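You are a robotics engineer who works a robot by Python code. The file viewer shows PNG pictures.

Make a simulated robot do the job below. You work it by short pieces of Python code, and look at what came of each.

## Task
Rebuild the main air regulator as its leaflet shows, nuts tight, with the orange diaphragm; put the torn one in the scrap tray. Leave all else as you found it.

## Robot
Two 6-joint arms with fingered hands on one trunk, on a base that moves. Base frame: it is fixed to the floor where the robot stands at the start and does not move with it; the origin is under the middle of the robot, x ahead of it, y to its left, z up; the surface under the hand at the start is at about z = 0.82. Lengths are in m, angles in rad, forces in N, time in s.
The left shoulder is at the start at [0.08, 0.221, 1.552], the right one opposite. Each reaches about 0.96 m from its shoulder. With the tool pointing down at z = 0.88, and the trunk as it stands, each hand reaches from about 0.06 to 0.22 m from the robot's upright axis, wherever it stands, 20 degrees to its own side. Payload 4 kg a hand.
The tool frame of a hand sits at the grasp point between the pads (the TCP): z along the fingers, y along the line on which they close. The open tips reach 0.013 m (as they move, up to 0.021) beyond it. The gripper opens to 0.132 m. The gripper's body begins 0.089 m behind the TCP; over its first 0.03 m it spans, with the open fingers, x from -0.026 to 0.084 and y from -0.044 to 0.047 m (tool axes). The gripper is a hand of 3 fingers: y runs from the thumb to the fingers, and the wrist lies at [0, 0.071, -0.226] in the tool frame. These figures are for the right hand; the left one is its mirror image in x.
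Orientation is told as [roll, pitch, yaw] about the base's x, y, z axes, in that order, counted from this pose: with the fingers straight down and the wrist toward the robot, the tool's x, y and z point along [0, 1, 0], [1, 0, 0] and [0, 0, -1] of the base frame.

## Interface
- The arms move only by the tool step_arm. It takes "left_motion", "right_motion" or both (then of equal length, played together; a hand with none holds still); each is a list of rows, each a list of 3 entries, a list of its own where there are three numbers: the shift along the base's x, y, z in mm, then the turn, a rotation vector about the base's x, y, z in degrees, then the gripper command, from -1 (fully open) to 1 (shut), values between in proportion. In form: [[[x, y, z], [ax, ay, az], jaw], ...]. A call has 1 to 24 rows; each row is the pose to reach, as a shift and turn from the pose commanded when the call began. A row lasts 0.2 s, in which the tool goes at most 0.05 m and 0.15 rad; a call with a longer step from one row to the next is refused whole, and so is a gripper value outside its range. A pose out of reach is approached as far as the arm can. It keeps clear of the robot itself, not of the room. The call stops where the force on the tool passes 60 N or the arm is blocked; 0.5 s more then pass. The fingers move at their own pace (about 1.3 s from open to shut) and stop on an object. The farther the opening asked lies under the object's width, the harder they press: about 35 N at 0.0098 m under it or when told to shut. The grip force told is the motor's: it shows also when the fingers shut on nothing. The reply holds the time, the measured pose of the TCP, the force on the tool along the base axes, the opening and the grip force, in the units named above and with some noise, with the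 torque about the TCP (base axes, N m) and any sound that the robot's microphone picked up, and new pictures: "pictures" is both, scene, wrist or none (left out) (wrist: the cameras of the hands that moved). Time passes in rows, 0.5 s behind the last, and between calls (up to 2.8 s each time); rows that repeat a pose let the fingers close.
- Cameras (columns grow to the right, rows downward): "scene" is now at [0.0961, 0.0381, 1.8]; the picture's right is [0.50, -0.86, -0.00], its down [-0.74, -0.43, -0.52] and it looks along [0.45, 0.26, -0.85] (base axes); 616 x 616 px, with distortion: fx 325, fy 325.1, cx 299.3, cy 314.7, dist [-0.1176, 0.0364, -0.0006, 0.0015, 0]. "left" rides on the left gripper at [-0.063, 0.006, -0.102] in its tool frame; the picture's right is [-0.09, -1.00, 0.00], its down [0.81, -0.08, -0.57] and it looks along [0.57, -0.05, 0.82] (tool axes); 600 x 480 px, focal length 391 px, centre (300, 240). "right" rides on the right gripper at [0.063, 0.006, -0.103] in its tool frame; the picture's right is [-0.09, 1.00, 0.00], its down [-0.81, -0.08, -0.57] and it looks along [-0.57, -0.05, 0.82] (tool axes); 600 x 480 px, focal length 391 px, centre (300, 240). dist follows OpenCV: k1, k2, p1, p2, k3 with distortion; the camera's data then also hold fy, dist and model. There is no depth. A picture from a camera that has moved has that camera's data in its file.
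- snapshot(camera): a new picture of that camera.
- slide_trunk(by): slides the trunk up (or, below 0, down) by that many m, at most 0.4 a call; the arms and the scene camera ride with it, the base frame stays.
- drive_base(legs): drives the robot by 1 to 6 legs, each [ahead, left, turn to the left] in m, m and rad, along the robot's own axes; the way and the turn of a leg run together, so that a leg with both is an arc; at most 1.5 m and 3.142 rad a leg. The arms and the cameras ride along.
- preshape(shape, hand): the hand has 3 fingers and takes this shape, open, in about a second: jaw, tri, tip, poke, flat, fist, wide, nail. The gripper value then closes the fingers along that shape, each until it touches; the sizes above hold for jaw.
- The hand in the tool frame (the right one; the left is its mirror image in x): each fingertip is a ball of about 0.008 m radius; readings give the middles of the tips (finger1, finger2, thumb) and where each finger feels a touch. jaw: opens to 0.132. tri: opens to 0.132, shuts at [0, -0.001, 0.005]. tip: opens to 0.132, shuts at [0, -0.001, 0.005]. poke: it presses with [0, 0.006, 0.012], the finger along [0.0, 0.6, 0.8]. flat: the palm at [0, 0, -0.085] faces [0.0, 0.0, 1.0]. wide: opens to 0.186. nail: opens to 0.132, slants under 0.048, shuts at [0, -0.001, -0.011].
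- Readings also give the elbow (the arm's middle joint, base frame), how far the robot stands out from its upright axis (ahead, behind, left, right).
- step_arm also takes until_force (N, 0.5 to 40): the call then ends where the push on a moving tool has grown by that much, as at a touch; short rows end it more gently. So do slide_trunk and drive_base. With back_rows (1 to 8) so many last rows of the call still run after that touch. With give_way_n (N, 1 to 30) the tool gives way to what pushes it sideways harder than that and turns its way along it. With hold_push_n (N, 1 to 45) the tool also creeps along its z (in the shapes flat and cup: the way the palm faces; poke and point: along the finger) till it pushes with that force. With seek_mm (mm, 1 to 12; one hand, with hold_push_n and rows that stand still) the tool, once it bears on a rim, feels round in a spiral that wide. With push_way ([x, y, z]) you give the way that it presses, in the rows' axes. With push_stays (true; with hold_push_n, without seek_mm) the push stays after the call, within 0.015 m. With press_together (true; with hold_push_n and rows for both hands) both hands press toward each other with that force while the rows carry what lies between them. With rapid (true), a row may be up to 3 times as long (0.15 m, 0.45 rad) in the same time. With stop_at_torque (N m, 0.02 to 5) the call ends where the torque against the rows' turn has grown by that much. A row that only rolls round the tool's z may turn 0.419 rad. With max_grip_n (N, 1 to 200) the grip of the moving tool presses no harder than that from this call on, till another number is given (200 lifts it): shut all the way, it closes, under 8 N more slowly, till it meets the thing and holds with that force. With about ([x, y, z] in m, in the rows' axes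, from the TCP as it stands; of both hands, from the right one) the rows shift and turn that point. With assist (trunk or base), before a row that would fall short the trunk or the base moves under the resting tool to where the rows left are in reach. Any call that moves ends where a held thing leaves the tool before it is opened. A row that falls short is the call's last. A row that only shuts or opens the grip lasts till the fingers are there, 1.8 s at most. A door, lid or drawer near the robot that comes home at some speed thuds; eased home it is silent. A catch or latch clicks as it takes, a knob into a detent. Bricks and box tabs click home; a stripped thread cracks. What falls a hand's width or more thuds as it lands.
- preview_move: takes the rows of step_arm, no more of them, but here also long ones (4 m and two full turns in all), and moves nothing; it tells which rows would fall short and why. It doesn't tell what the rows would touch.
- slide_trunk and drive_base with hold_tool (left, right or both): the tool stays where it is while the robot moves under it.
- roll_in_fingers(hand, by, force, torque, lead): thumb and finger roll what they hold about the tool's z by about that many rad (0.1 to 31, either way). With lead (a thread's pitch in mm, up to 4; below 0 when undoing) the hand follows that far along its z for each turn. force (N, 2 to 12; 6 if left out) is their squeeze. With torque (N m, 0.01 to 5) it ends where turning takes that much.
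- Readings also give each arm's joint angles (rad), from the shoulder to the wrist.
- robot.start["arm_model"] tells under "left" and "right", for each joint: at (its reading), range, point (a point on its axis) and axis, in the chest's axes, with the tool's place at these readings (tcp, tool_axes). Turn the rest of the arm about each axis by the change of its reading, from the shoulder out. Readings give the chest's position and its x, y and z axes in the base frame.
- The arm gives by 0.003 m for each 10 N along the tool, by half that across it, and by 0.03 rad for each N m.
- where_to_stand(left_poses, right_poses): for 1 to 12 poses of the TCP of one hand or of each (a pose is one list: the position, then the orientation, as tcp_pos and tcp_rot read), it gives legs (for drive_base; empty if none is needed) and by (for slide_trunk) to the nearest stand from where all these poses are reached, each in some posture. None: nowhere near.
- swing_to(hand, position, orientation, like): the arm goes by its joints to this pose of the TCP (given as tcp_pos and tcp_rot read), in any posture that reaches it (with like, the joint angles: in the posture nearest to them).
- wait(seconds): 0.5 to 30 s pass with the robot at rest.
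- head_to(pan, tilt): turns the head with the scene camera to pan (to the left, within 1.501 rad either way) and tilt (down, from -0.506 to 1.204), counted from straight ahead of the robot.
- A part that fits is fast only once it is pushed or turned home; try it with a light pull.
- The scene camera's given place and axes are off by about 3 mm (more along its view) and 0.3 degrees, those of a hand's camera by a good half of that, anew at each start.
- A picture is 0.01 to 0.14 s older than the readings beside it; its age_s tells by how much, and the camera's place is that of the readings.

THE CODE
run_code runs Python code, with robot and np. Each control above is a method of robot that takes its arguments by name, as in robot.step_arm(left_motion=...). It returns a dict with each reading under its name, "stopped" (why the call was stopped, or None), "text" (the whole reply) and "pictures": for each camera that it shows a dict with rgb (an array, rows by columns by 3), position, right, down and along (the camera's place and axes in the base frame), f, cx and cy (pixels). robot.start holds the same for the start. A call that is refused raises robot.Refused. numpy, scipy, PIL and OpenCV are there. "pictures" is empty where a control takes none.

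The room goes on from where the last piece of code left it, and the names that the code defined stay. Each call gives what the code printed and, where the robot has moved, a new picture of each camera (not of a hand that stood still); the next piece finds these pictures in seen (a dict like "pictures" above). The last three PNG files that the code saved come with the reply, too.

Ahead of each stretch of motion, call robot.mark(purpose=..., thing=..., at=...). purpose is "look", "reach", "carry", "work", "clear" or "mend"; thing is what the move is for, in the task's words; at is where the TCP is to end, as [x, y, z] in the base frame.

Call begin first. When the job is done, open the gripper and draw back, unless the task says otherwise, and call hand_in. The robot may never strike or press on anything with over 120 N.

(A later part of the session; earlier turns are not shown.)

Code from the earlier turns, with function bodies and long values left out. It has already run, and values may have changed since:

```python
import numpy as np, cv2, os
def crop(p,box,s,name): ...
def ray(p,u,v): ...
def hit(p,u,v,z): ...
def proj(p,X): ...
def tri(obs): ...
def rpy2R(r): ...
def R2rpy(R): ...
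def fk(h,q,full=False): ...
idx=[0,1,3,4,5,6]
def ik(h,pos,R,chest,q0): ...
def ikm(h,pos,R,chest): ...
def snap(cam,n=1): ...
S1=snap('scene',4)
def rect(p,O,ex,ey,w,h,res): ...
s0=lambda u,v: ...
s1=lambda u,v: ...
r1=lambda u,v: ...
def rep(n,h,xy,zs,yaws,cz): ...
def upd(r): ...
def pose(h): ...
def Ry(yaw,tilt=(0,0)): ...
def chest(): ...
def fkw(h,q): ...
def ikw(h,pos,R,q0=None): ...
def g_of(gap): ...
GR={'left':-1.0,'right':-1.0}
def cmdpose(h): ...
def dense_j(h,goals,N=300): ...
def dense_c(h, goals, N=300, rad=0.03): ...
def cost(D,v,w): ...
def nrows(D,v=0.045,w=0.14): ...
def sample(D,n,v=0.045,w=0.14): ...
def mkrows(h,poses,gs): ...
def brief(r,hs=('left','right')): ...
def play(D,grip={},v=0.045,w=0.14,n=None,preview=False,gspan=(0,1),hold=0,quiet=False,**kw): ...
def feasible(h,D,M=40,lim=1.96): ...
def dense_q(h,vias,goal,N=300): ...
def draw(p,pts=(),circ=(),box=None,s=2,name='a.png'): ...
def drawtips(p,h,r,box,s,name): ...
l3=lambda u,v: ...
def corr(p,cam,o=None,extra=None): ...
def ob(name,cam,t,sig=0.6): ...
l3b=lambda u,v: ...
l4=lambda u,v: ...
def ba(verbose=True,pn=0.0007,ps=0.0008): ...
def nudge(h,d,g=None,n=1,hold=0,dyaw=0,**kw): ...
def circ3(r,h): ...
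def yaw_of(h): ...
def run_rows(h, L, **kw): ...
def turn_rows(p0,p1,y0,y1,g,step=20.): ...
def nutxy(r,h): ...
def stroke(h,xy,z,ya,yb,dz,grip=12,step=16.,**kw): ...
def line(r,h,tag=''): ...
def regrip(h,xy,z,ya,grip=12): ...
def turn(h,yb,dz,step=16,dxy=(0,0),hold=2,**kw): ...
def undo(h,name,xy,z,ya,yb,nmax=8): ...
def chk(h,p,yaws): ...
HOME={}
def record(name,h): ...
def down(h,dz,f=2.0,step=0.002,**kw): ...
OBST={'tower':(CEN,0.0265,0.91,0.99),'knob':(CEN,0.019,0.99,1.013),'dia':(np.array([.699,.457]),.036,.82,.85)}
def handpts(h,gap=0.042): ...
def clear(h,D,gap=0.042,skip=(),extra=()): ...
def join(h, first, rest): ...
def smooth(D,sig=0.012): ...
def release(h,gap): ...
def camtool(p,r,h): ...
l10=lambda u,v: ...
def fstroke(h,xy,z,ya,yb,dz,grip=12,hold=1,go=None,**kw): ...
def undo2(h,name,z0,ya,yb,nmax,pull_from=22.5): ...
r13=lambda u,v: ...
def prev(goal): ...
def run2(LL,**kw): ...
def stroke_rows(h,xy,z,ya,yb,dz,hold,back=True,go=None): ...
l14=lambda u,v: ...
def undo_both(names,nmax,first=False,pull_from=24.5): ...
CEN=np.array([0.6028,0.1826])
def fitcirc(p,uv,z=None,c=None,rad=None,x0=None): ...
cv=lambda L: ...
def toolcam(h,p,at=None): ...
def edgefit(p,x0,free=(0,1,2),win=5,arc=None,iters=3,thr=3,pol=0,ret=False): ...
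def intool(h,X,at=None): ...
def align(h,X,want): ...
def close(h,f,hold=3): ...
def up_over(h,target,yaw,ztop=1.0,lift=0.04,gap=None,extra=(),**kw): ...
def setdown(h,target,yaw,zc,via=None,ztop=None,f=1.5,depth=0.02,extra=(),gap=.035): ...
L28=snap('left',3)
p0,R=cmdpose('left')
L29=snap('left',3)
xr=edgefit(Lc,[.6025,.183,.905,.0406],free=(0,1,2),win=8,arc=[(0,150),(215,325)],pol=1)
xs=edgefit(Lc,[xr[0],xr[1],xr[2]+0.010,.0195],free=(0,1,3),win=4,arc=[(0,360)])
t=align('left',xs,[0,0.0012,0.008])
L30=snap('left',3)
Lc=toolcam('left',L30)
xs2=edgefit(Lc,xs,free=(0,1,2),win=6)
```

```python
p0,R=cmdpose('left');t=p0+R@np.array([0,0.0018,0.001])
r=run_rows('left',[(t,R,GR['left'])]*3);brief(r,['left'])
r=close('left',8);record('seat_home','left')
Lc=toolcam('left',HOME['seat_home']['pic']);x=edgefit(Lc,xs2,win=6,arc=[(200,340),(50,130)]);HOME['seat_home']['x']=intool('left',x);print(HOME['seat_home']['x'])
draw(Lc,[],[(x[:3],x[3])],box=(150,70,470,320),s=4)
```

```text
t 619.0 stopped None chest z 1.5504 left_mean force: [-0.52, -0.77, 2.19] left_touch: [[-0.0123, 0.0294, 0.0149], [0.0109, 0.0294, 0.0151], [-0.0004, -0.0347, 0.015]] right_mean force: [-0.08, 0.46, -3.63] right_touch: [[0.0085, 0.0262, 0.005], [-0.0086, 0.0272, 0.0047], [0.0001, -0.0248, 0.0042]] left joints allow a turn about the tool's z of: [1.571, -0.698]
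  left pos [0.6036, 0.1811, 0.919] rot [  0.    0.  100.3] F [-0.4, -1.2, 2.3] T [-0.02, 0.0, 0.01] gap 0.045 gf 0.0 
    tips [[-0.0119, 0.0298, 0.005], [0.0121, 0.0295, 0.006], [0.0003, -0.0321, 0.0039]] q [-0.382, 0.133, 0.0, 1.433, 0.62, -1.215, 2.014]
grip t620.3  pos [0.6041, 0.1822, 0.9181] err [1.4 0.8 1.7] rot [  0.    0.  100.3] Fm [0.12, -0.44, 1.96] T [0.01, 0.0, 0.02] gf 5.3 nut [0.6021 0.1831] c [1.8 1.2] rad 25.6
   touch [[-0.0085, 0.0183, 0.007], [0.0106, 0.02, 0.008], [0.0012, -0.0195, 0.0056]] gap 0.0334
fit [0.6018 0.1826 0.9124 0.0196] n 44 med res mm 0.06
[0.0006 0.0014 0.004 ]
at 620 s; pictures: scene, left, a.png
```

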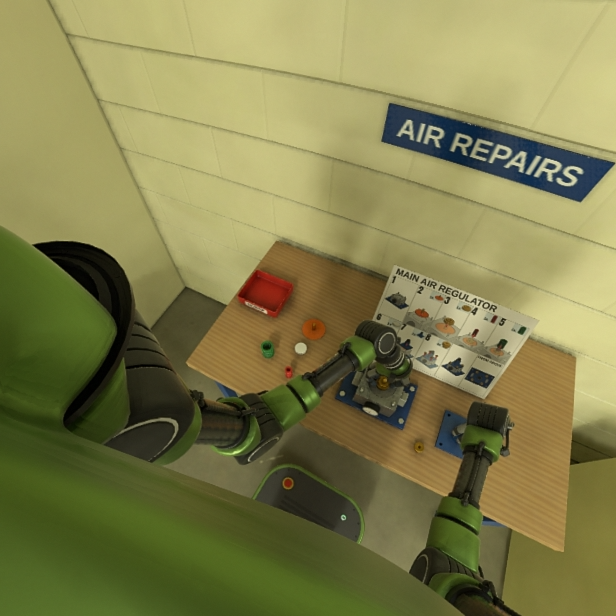

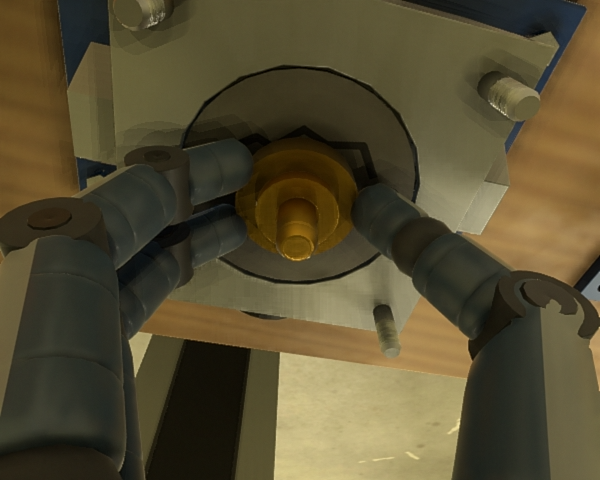

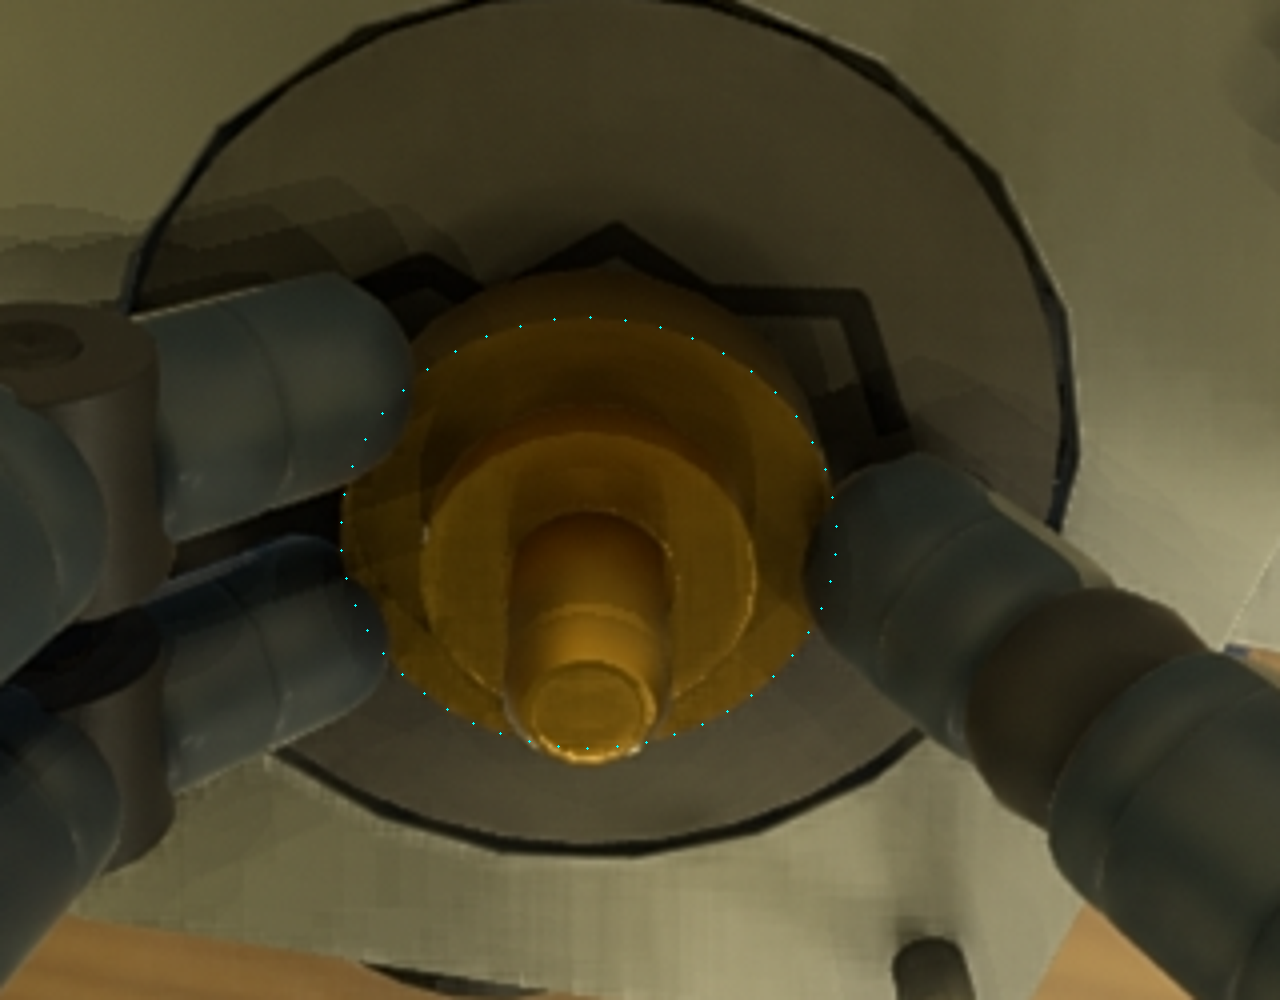

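```python
robot.mark(purpose="carry",thing="spring seat",at=[0.68,0.36,0.835])
p0,R=cmdpose('left')
r=run_rows('left',[(p0+[0,0,z],R,1.0) for z in (.001,.003,.006,.010,.012,.012,.012)]);brief(r,['left'])
L31=snap('left',3);Lc=toolcam('left',L31);x=edgefit(Lc,x+[0,0,.012,0],win=6,arc=[(200,340),(50,130)]);print(intool('left',x))
draw(Lc,[],[(x[:3],x[3])],box=(150,40,470,320),s=4)
```

```text
t 621.9 stopped None chest z 1.5516 left_mean force: [0.09, -0.16, -0.7] left_touch: [[-0.0103, 0.017, 0.0052], [0.01, 0.0187, 0.0045], [0.0011, -0.0182, 0.004]] right_mean force: [-0.29, -0.36, -2.76] right_touch: [[0.0089, 0.0261, 0.0048], [-0.0093, 0.027, 0.0051], [-0.0001, -0.0249, 0.0038]] left joints allow a turn about the tool's z of: [1.396, -0.698]
  left pos [0.6026, 0.1831, 0.9284] rot [  0.    0.  100.3] F [-0.7, -0.5, -1.6] T [-0.01, 0.0, 0.03] gap 0.0333 gf 7.4 
    tips [[-0.0122, 0.0226, 0.0048], [0.0117, 0.0248, 0.0048], [0.0001, -0.0243, 0.0032]] q [-0.38, 0.127, 0.0, 1.473, 0.613, -1.244, 2.035]
fit [0.6015 0.1824 0.9235 0.0196] n 50 med res mm 0.11
[0.001  0.0013 0.0049]
at 622 s; pictures: scene, left, a.png
```

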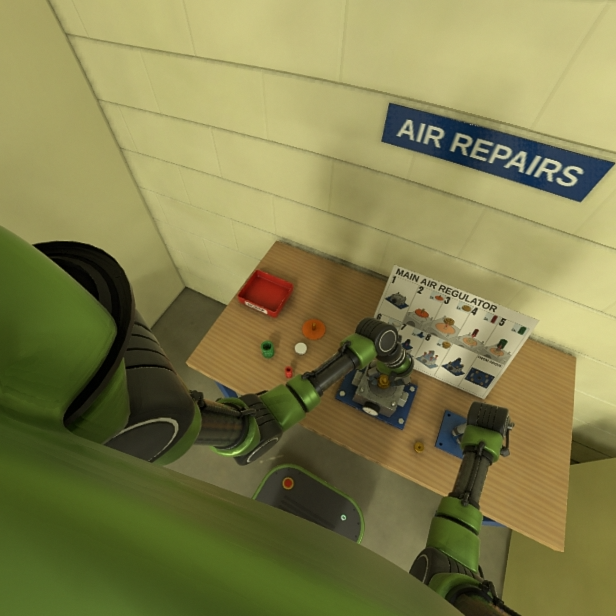

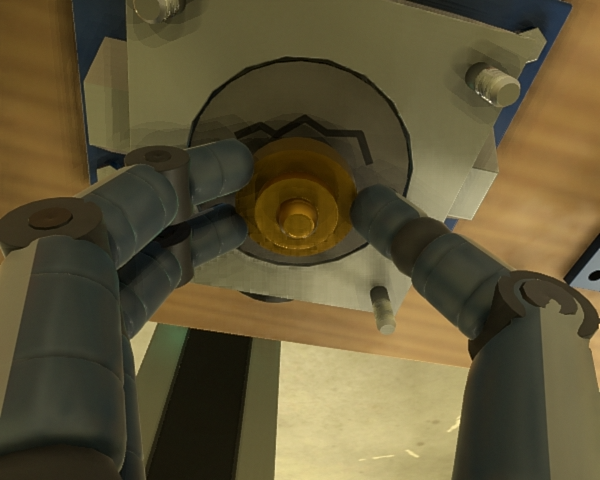

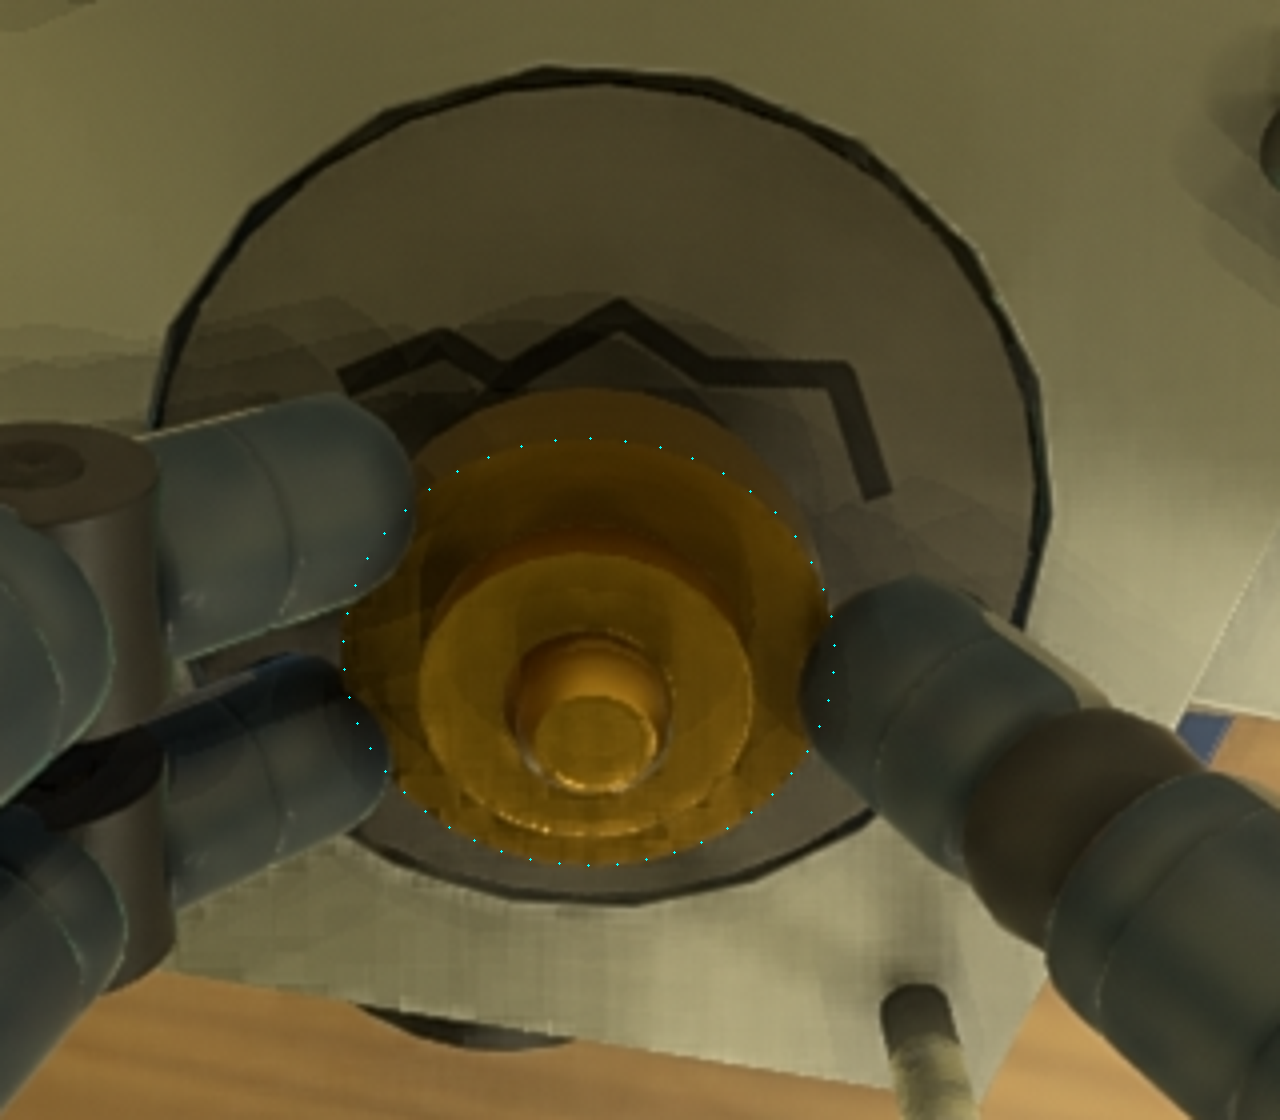

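```python
p0,R=cmdpose('left')
r=run_rows('left',[(p0+[0,0,z],R,1.0) for z in (.003,.008,.015,.023,.031,.037,.040)]);brief(r,['left'])
record('seat_up','left');L32=HOME['seat_up']['pic'];Lc=toolcam('left',L32);x=edgefit(Lc,x+[0,0,.040,0],win=6,arc=[(200,340),(50,130)]);print(intool('left',x))
draw(Lc,[],[(x[:3],x[3])],box=(150,20,470,300),s=4)
```

```text
t 623.8 stopped None chest z 1.5516 left_touch: [[-0.0093, 0.0172, 0.0051], [0.0094, 0.0196, 0.0054], [0.0012, -0.0179, 0.0045]] right_touch: [[0.0088, 0.0256, 0.0053], [-0.0092, 0.027, 0.005], [0.0011, -0.0249, 0.0036]] left joints allow a turn about the tool's z of: [1.047, -0.698]
  left pos [0.6018, 0.1822, 0.9703] rot [  0.    0.  100.3] F [-0.8, 0.4, -0.7] T [0.01, 0.02, -0.05] gap 0.0332 gf 8.1 
    tips [[-0.0122, 0.0226, 0.0048], [0.0115, 0.0244, 0.0047], [0.0001, -0.0243, 0.0032]] q [-0.382, 0.122, 0.0, 1.599, 0.592, -1.342, 2.107]
fit [0.6013 0.1822 0.9633 0.0196] n 48 med res mm 0.09
[0.0012 0.0011 0.0051]
at 624 s; pictures: scene, left, a.png
```

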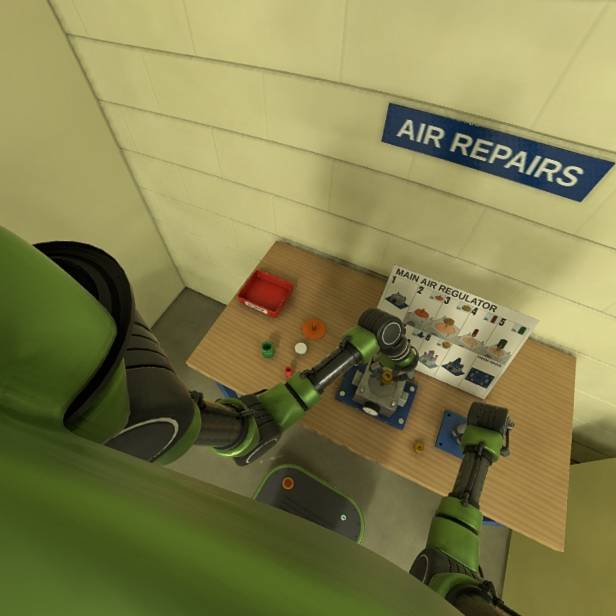

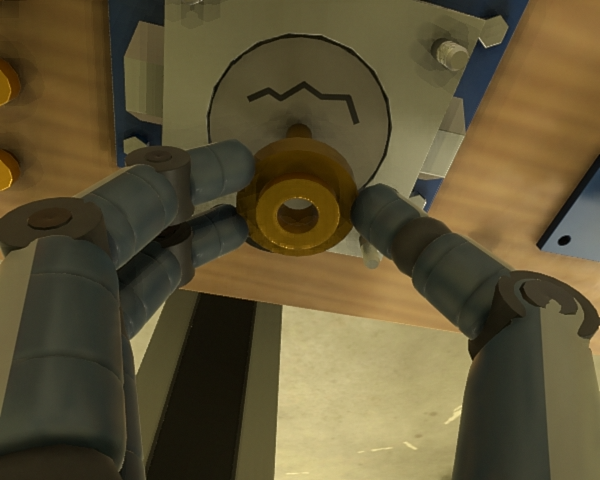

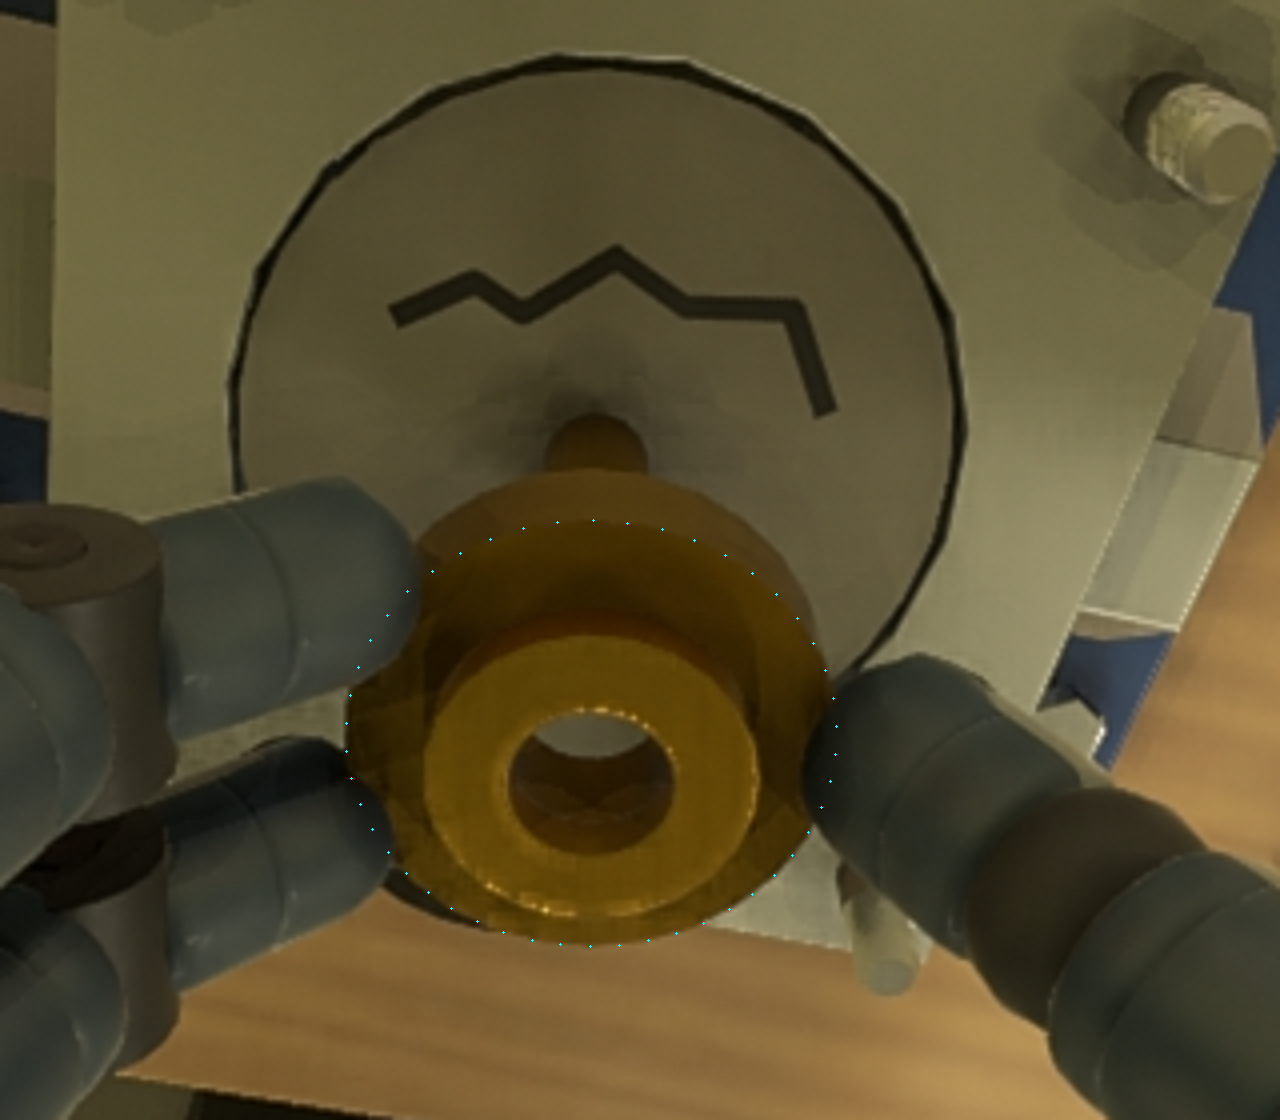

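```python
r=setdown('left',[0.685,0.357],100,0.835,extra=[(0,0,.0,.02)],gap=.035,depth=0.014)
L33=snap('left',3);Lc=toolcam('left',L33);x=edgefit(Lc,np.r_[cmdpose('left')[0]+Ry(100)@[.001,.001,.005],.0196],win=6,arc=[(200,340),(50,130)]);print(intool('left',x))
draw(Lc,[],[(x[:3],x[3])],box=(150,70,470,320),s=4)
```

```text
clearance {'leaflet': (0.037, 0.99), 'table': (0.006, 0.99), 'body': (0.03, 0.44), 'dia': (0.031, 0.99), 'nBL': (0.022, 0.36), 'tBL': (0.031, 0.99), 'stack': (0.008, 0.0)}
t 628.9 stopped stopped in row 10 (left hand): the force on the tool changed by as much as was asked; the commanded pose now lies on the row's line, as far along as the tool got chest z 1.5526 left_touch: [[-0.0097, 0.0169, 0.0049], [0.0099, 0.0183, 0.0055], [0.0022, -0.0192, 0.0044]] right_touch: [[0.0087, 0.0262, 0.0053], [-0.0088, 0.027, 0.0047], [-0.0002, -0.0247, 0.0037]] left joints allow a turn about the tool's z of: [0.698, -1.222] stopped in row 10 (left hand): the force on the tool changed by as much as was asked; the commanded pose now lies on the row's line, as far along as the tool got
  left pos [0.6857, 0.3585, 0.8342] rot [ 0.2  0.1 99.8] F [-0.2, 0.2, 0.4] T [-0.01, 0.01, -0.06] gap 0.0333 gf 7.9 
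    tips [[-0.0122, 0.0226, 0.0048], [0.0115, 0.0244, 0.0047], [0.0001, -0.0243, 0.0032]] q [0.037, 0.38, 0.0, 0.831, 0.752, -1.213, 1.429]
fit [0.6848 0.3595 0.8302 0.0196] n 50 med res mm 0.07
[0.0007 0.0011 0.004 ]
at 629 s; pictures: scene, left, a.png
```

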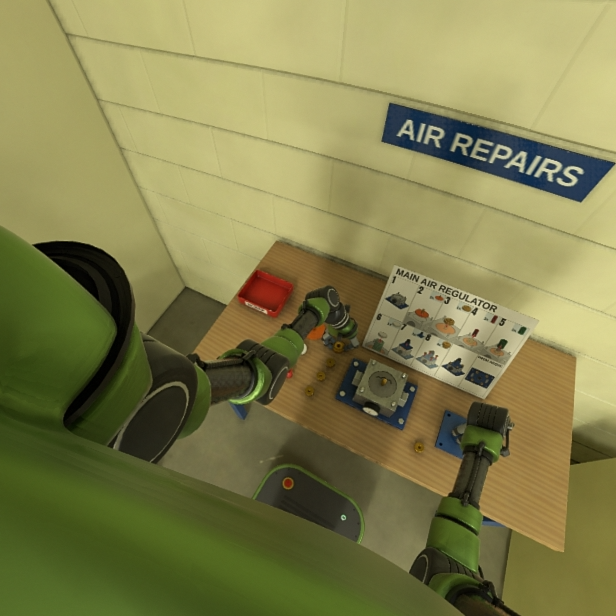

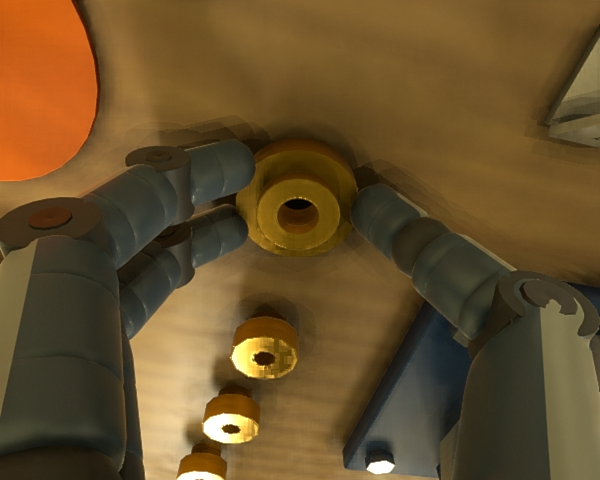

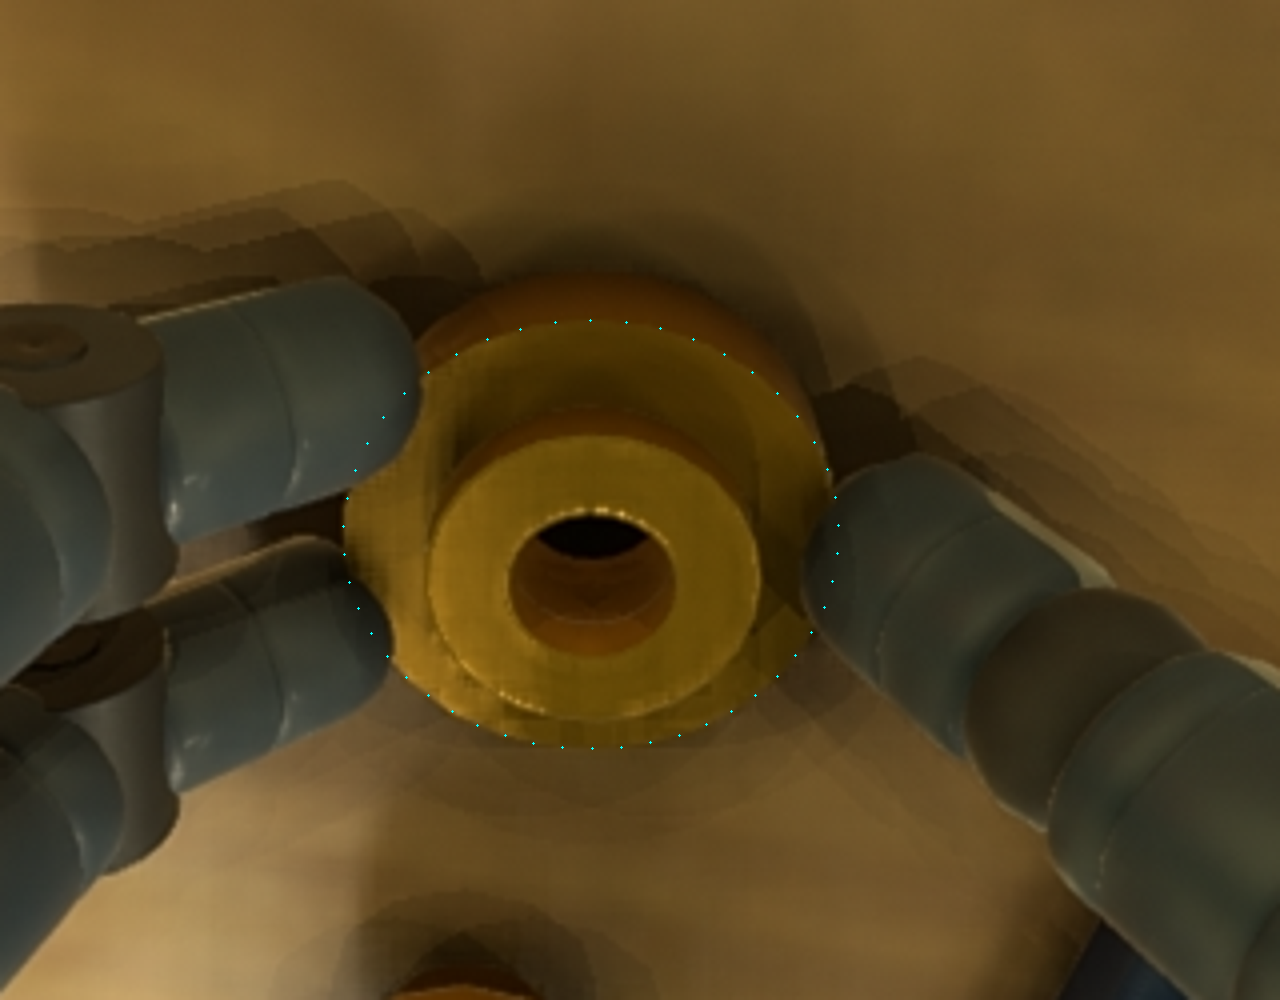

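```python
S34=snap('scene',4);crop(S1,(225,255,335,350),9,'a.png')
Sc=corr(S1,'scene')
for n,(u,v) in dict(BL=(257,269.5),BR=(294.5,284),FR=(276.5,311),FL=(238,295.5)).items(): print(n,hit(Sc,u,v,0.855))
for p in ([.74,.68,.852],[.725,.67,.852],[.725,.67,.90],[.702,.461,.848]):
    chk('left',p,[100,120,140,160,175])
```

```text
BL [0.806  0.7611 0.855 ]
BR [0.8175 0.6042 0.855 ]
FR [0.6866 0.599  0.855 ]
FL [0.6733 0.7532 0.855 ]
left [0.74  0.68  0.852] | 100: --- 0.054 | 120: --- 0.041 | 140: --- 0.028 | 160: --- 0.016 | 175: --- 0.008
left [0.725 0.67  0.852] | 100: --- 0.043 | 120: --- 0.031 | 140: --- 0.017 | 160: --- 0.005 | 175: el 0.40 w -0.58 r 2.01
left [0.725 0.67  0.9  ] | 100: --- 0.022 | 120: --- 0.009 | 140: el 0.49 w -1.08 r 1.54 | 160: el 0.73 w -0.93 r 1.93 | 175: el 0.83 w -0.81 r 2.26
left [0.702 0.461 0.848] | 100: el 0.64 w -1.30 r 1.25 | 120: el 0.83 w -1.13 r 1.56 | 140: el 0.96 w -0.93 r 1.91 | 160: el 1.04 w -0.74 r 2.35 | 175: el 1.07 w -0.64 r 2.78
at 629 s; pictures: a.png
```

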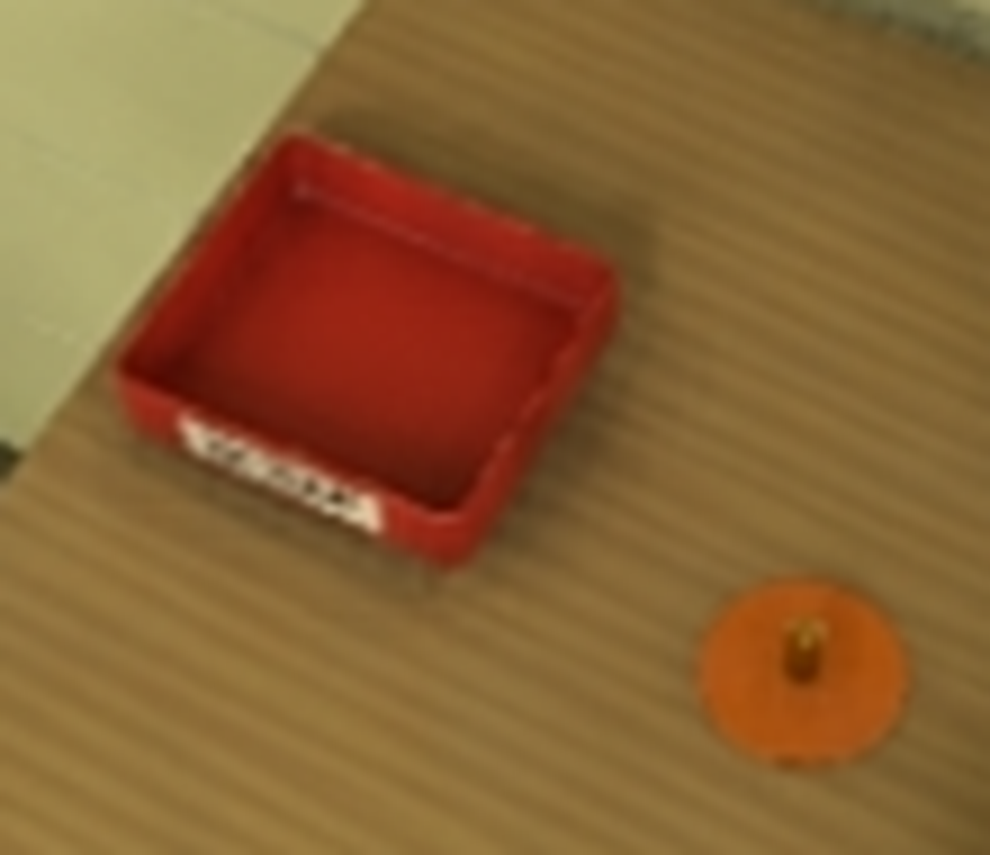

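```python
def lean(yaw,deg,az=25): return Ry(yaw,(deg*np.sin(np.radians(az)),-deg*np.cos(np.radians(az))))
for yaw in [130,145,160]:
    for dg in [5,8,11]:
        q,e=ikw('left',[.738,.668,.856],lean(yaw,dg));print(yaw,dg,q[idx].round(2),round(e,4))
p0,R=cmdpose('left')
robot.mark(purpose="clear",thing="spring seat",at=(p0+[0,0,0.04]).round(4).tolist())
r=release('left',0.045);record('seat_tab','left');OBST['seat']=(p0[:2],.02,.82,.836)
robot.mark(purpose="reach",thing="torn diaphragm",at=[0.603,0.18,0.929])
r=up_over('left',[0.6015,0.1815,0.962],100,ztop=0.972,gap=0.026,lift=0.06)
L35=snap('left',3);Lc=toolcam('left',L35)
xr=edgefit(Lc,[.6025,.183,.905,.0406],free=(0,1,2),win=8,arc=[(0,150),(250,290)],pol=1);print(intool('left',xr))
draw(Lc,[],[(xr[:3],xr[3]),(xr[:3],.006),(xr[:3]+[0,0,.032],.0045)],box=(190,20,420,250),s=5)
```

```text
130 5 [ 0.55  0.77  0.21  0.89 -0.94  1.15] 0.0183
130 8 [ 0.56  0.76  0.21  0.93 -0.92  1.09] 0.0128
130 11 [ 0.56  0.75  0.21  0.97 -0.91  1.03] 0.0076
145 5 [ 0.55  0.75  0.21  0.97 -0.8   1.31] 0.0088
145 8 [ 0.55  0.74  0.21  1.02 -0.78  1.24] 0.0036
145 11 [ 0.56  0.67  0.34  1.02 -0.8   1.25] 0.0
160 5 [ 0.53  0.74  0.22  1.   -0.64  1.5 ] 0.0
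160 8 [ 0.54  0.61  0.47  0.94 -0.68  1.58] 0.0
160 11 [ 0.54  0.55  0.56  0.97 -0.67  1.55] 0.0
clearance {'leaflet': (0.031, 0.0), 'table': (0.0, 0.0), 'body': (0.026, 0.54), 'dia': (0.028, 0.0), 'nBL': (0.021, 0.61), 'nFL': (0.039, 0.96), 'tBL': (0.032, 0.05), 'stack': (0.012, 0.96), 'seat': (-0.008, 0.0)}
t 632.7 stopped None chest z 1.5513 right_touch: [[0.0088, 0.0259, 0.0055], [-0.009, 0.0277, 0.0052], [-0.0002, -0.024, 0.0041]] left joints allow a turn about the tool's z of: [1.222, -0.698]
  left pos [0.6031, 0.1809, 0.962] rot [ 0.1  0.1 99.8] F [-1.0, -0.2, 0.5] T [-0.02, 0.0, 0.01] gap 0.027 gf 0.0 
    tips [[-0.0119, 0.0217, 0.0041], [0.0126, 0.0204, 0.0051], [0.0001, -0.0219, 0.0043]] q [-0.382, 0.124, 0.0, 1.574, 0.6, -1.326, 2.087]
fit [0.6013 0.1831 0.9035 0.0406] n 45 med res mm 0.1
[-0.0001  0.0016  0.0585]
at 633 s; pictures: scene, left, a.png
```

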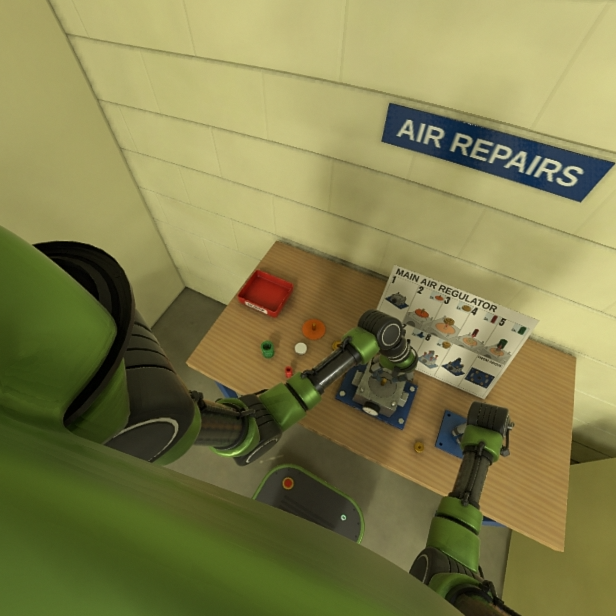

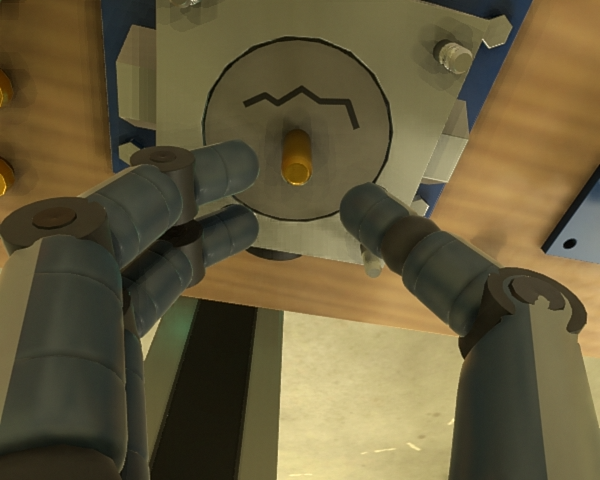

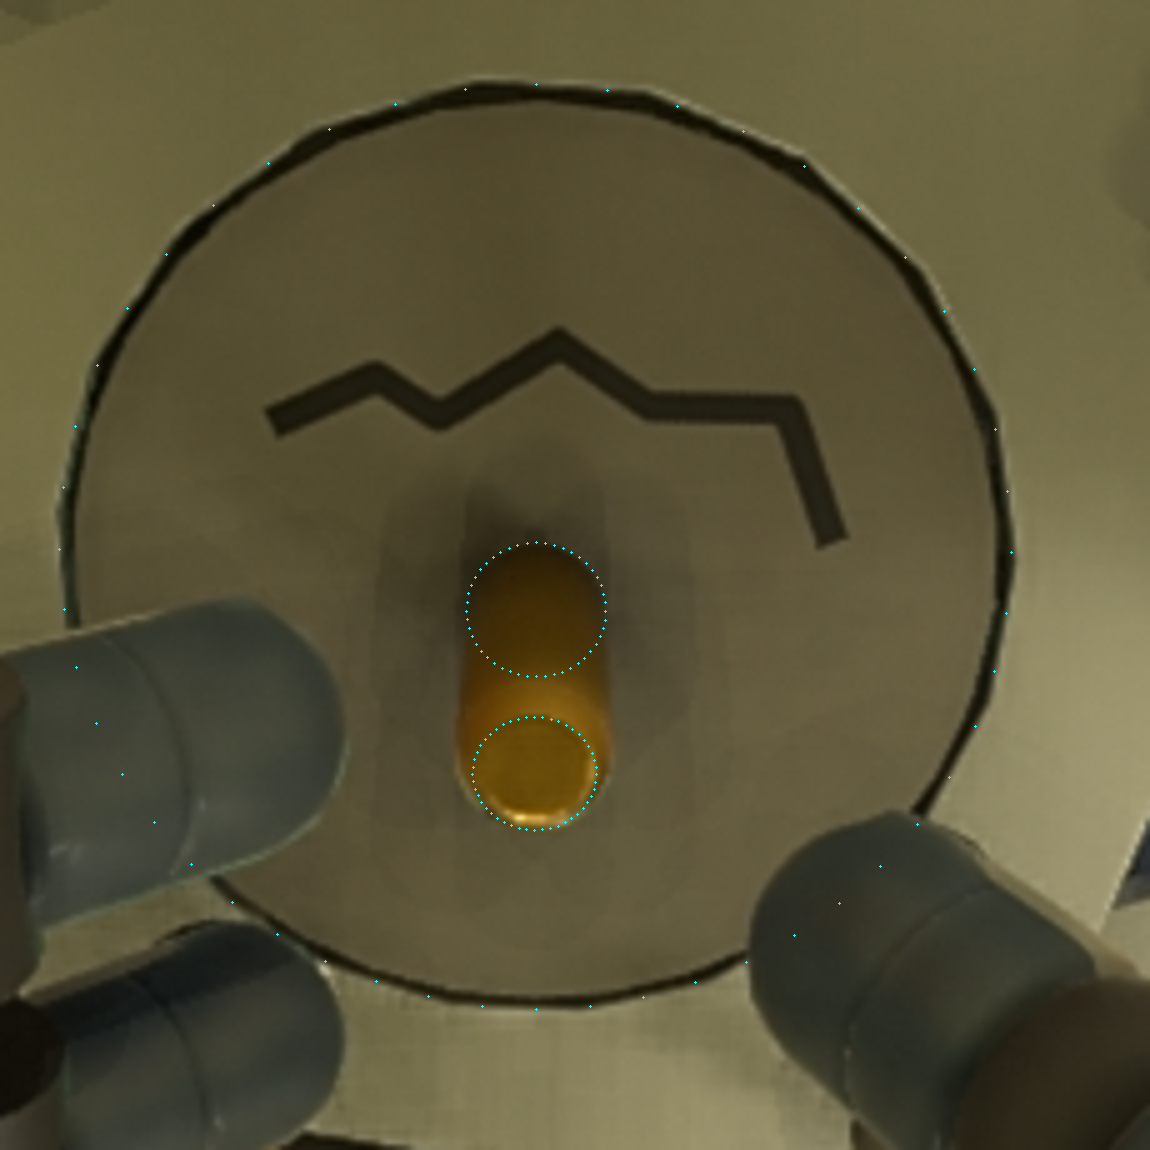

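```python
t=align('left',xr,[0,0.0038,0.025]);print(t)
r=play({'left':dense_c('left',[(t+[0,0,0.018],Ry(100)),(t,Ry(100))],rad=.008)},v=0.012,grip={'left':g_of(0.02)},gspan=(0.4,1),quiet=True)
r=close('left',5,hold=4);print(r['left_fingertips']);record('dia_home','left')
Lc=toolcam('left',HOME['dia_home']['pic']);x=edgefit(Lc,xr,win=6,arc=[(0,150),(240,300)],pol=1);HOME['dia_home']['x']=intool('left',x);print(HOME['dia_home']['x'])
draw(Lc,[],[(x[:3],x[3])],box=(150,40,470,320),s=4)
```

```text
[0.602  0.1794 0.9285]
grip t635.9  pos [0.6023, 0.1793, 0.9295] err [ 0.3 -0.1  1. ] rot [ 0.1  0.2 99.8] Fm [0.13, 0.24, 0.12] T [0.0, -0.01, 0.0] gf 3.4 nut [0.6021 0.1824] c [-0.3  3.1] rad 13.2
   touch [[-0.0061, 0.0059, 0.0057], [0.0053, 0.0036, 0.0043], [0.0005, -0.0028, 0.0041]] gap 0.0007
[[-0.0123, 0.0086, 0.0064], [0.0126, 0.0059, 0.0054], [0.0, -0.0101, 0.0047]]
fit [0.6025 0.1838 0.9038 0.0406] n 47 med res mm 0.13
[-0.0013  0.0043  0.0247]
at 636 s; pictures: scene, left, a.png
```

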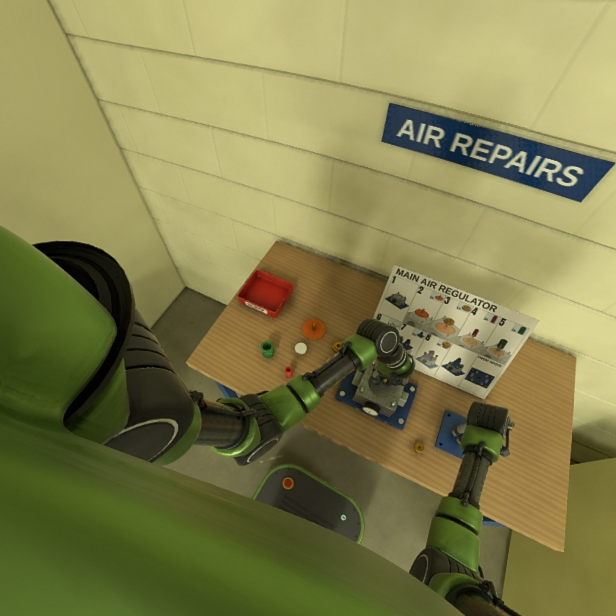

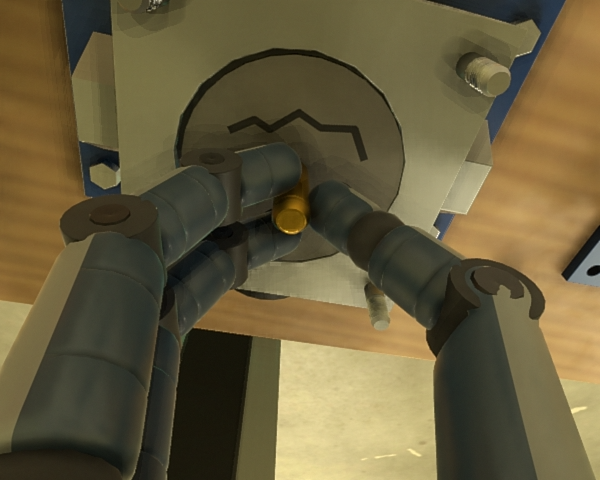

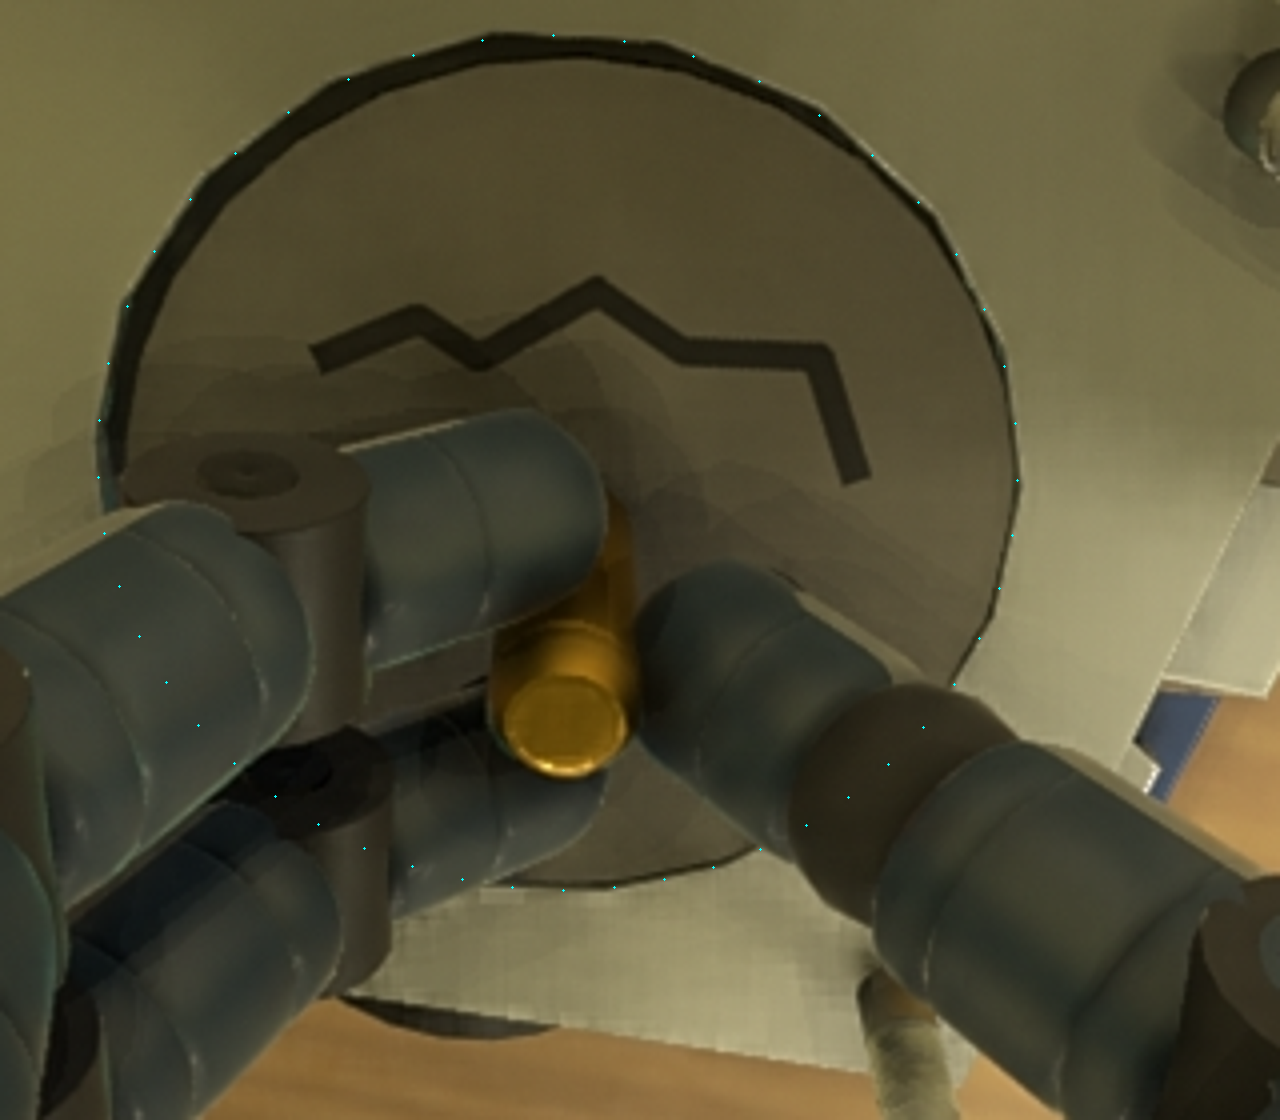

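```python
robot.mark(purpose="carry",thing="torn diaphragm",at=[0.738,0.668,0.856])
p0,R=cmdpose('left')
r=run_rows('left',[(p0+[0,0,z],R,1.0) for z in (.001,.004,.009,.015,.020,.022,.022,.022)]);brief(r,['left'])
L36=snap('left',3);crop(L36,(150,20,470,300),4,'a.png')
```

```text
t 637.6 stopped None chest z 1.5513 left_mean force: [-0.03, -0.09, -0.27] left_touch: [[-0.0063, 0.0061, 0.0065], [0.0045, 0.0045, 0.0043], [0.0002, -0.0024, 0.004]] right_mean force: [-0.19, 0.92, -2.84] right_touch: [[0.0083, 0.026, 0.0051], [-0.0082, 0.027, 0.0051], [-0.0002, -0.0247, 0.004]] left joints allow a turn about the tool's z of: [1.222, -0.698]
  left pos [0.6024, 0.1791, 0.9506] rot [ 0.1  0.2 99.8] F [0.0, -0.6, -0.2] T [-0.01, -0.02, -0.02] gap 0.0 gf 5.0 
    tips [[-0.0123, 0.0086, 0.0064], [0.0126, 0.0059, 0.0054], [0.0, -0.0101, 0.0047]] q [-0.387, 0.122, 0.0, 1.538, 0.604, -1.293, 2.07]
at 638 s; pictures: scene, left, a.png
```

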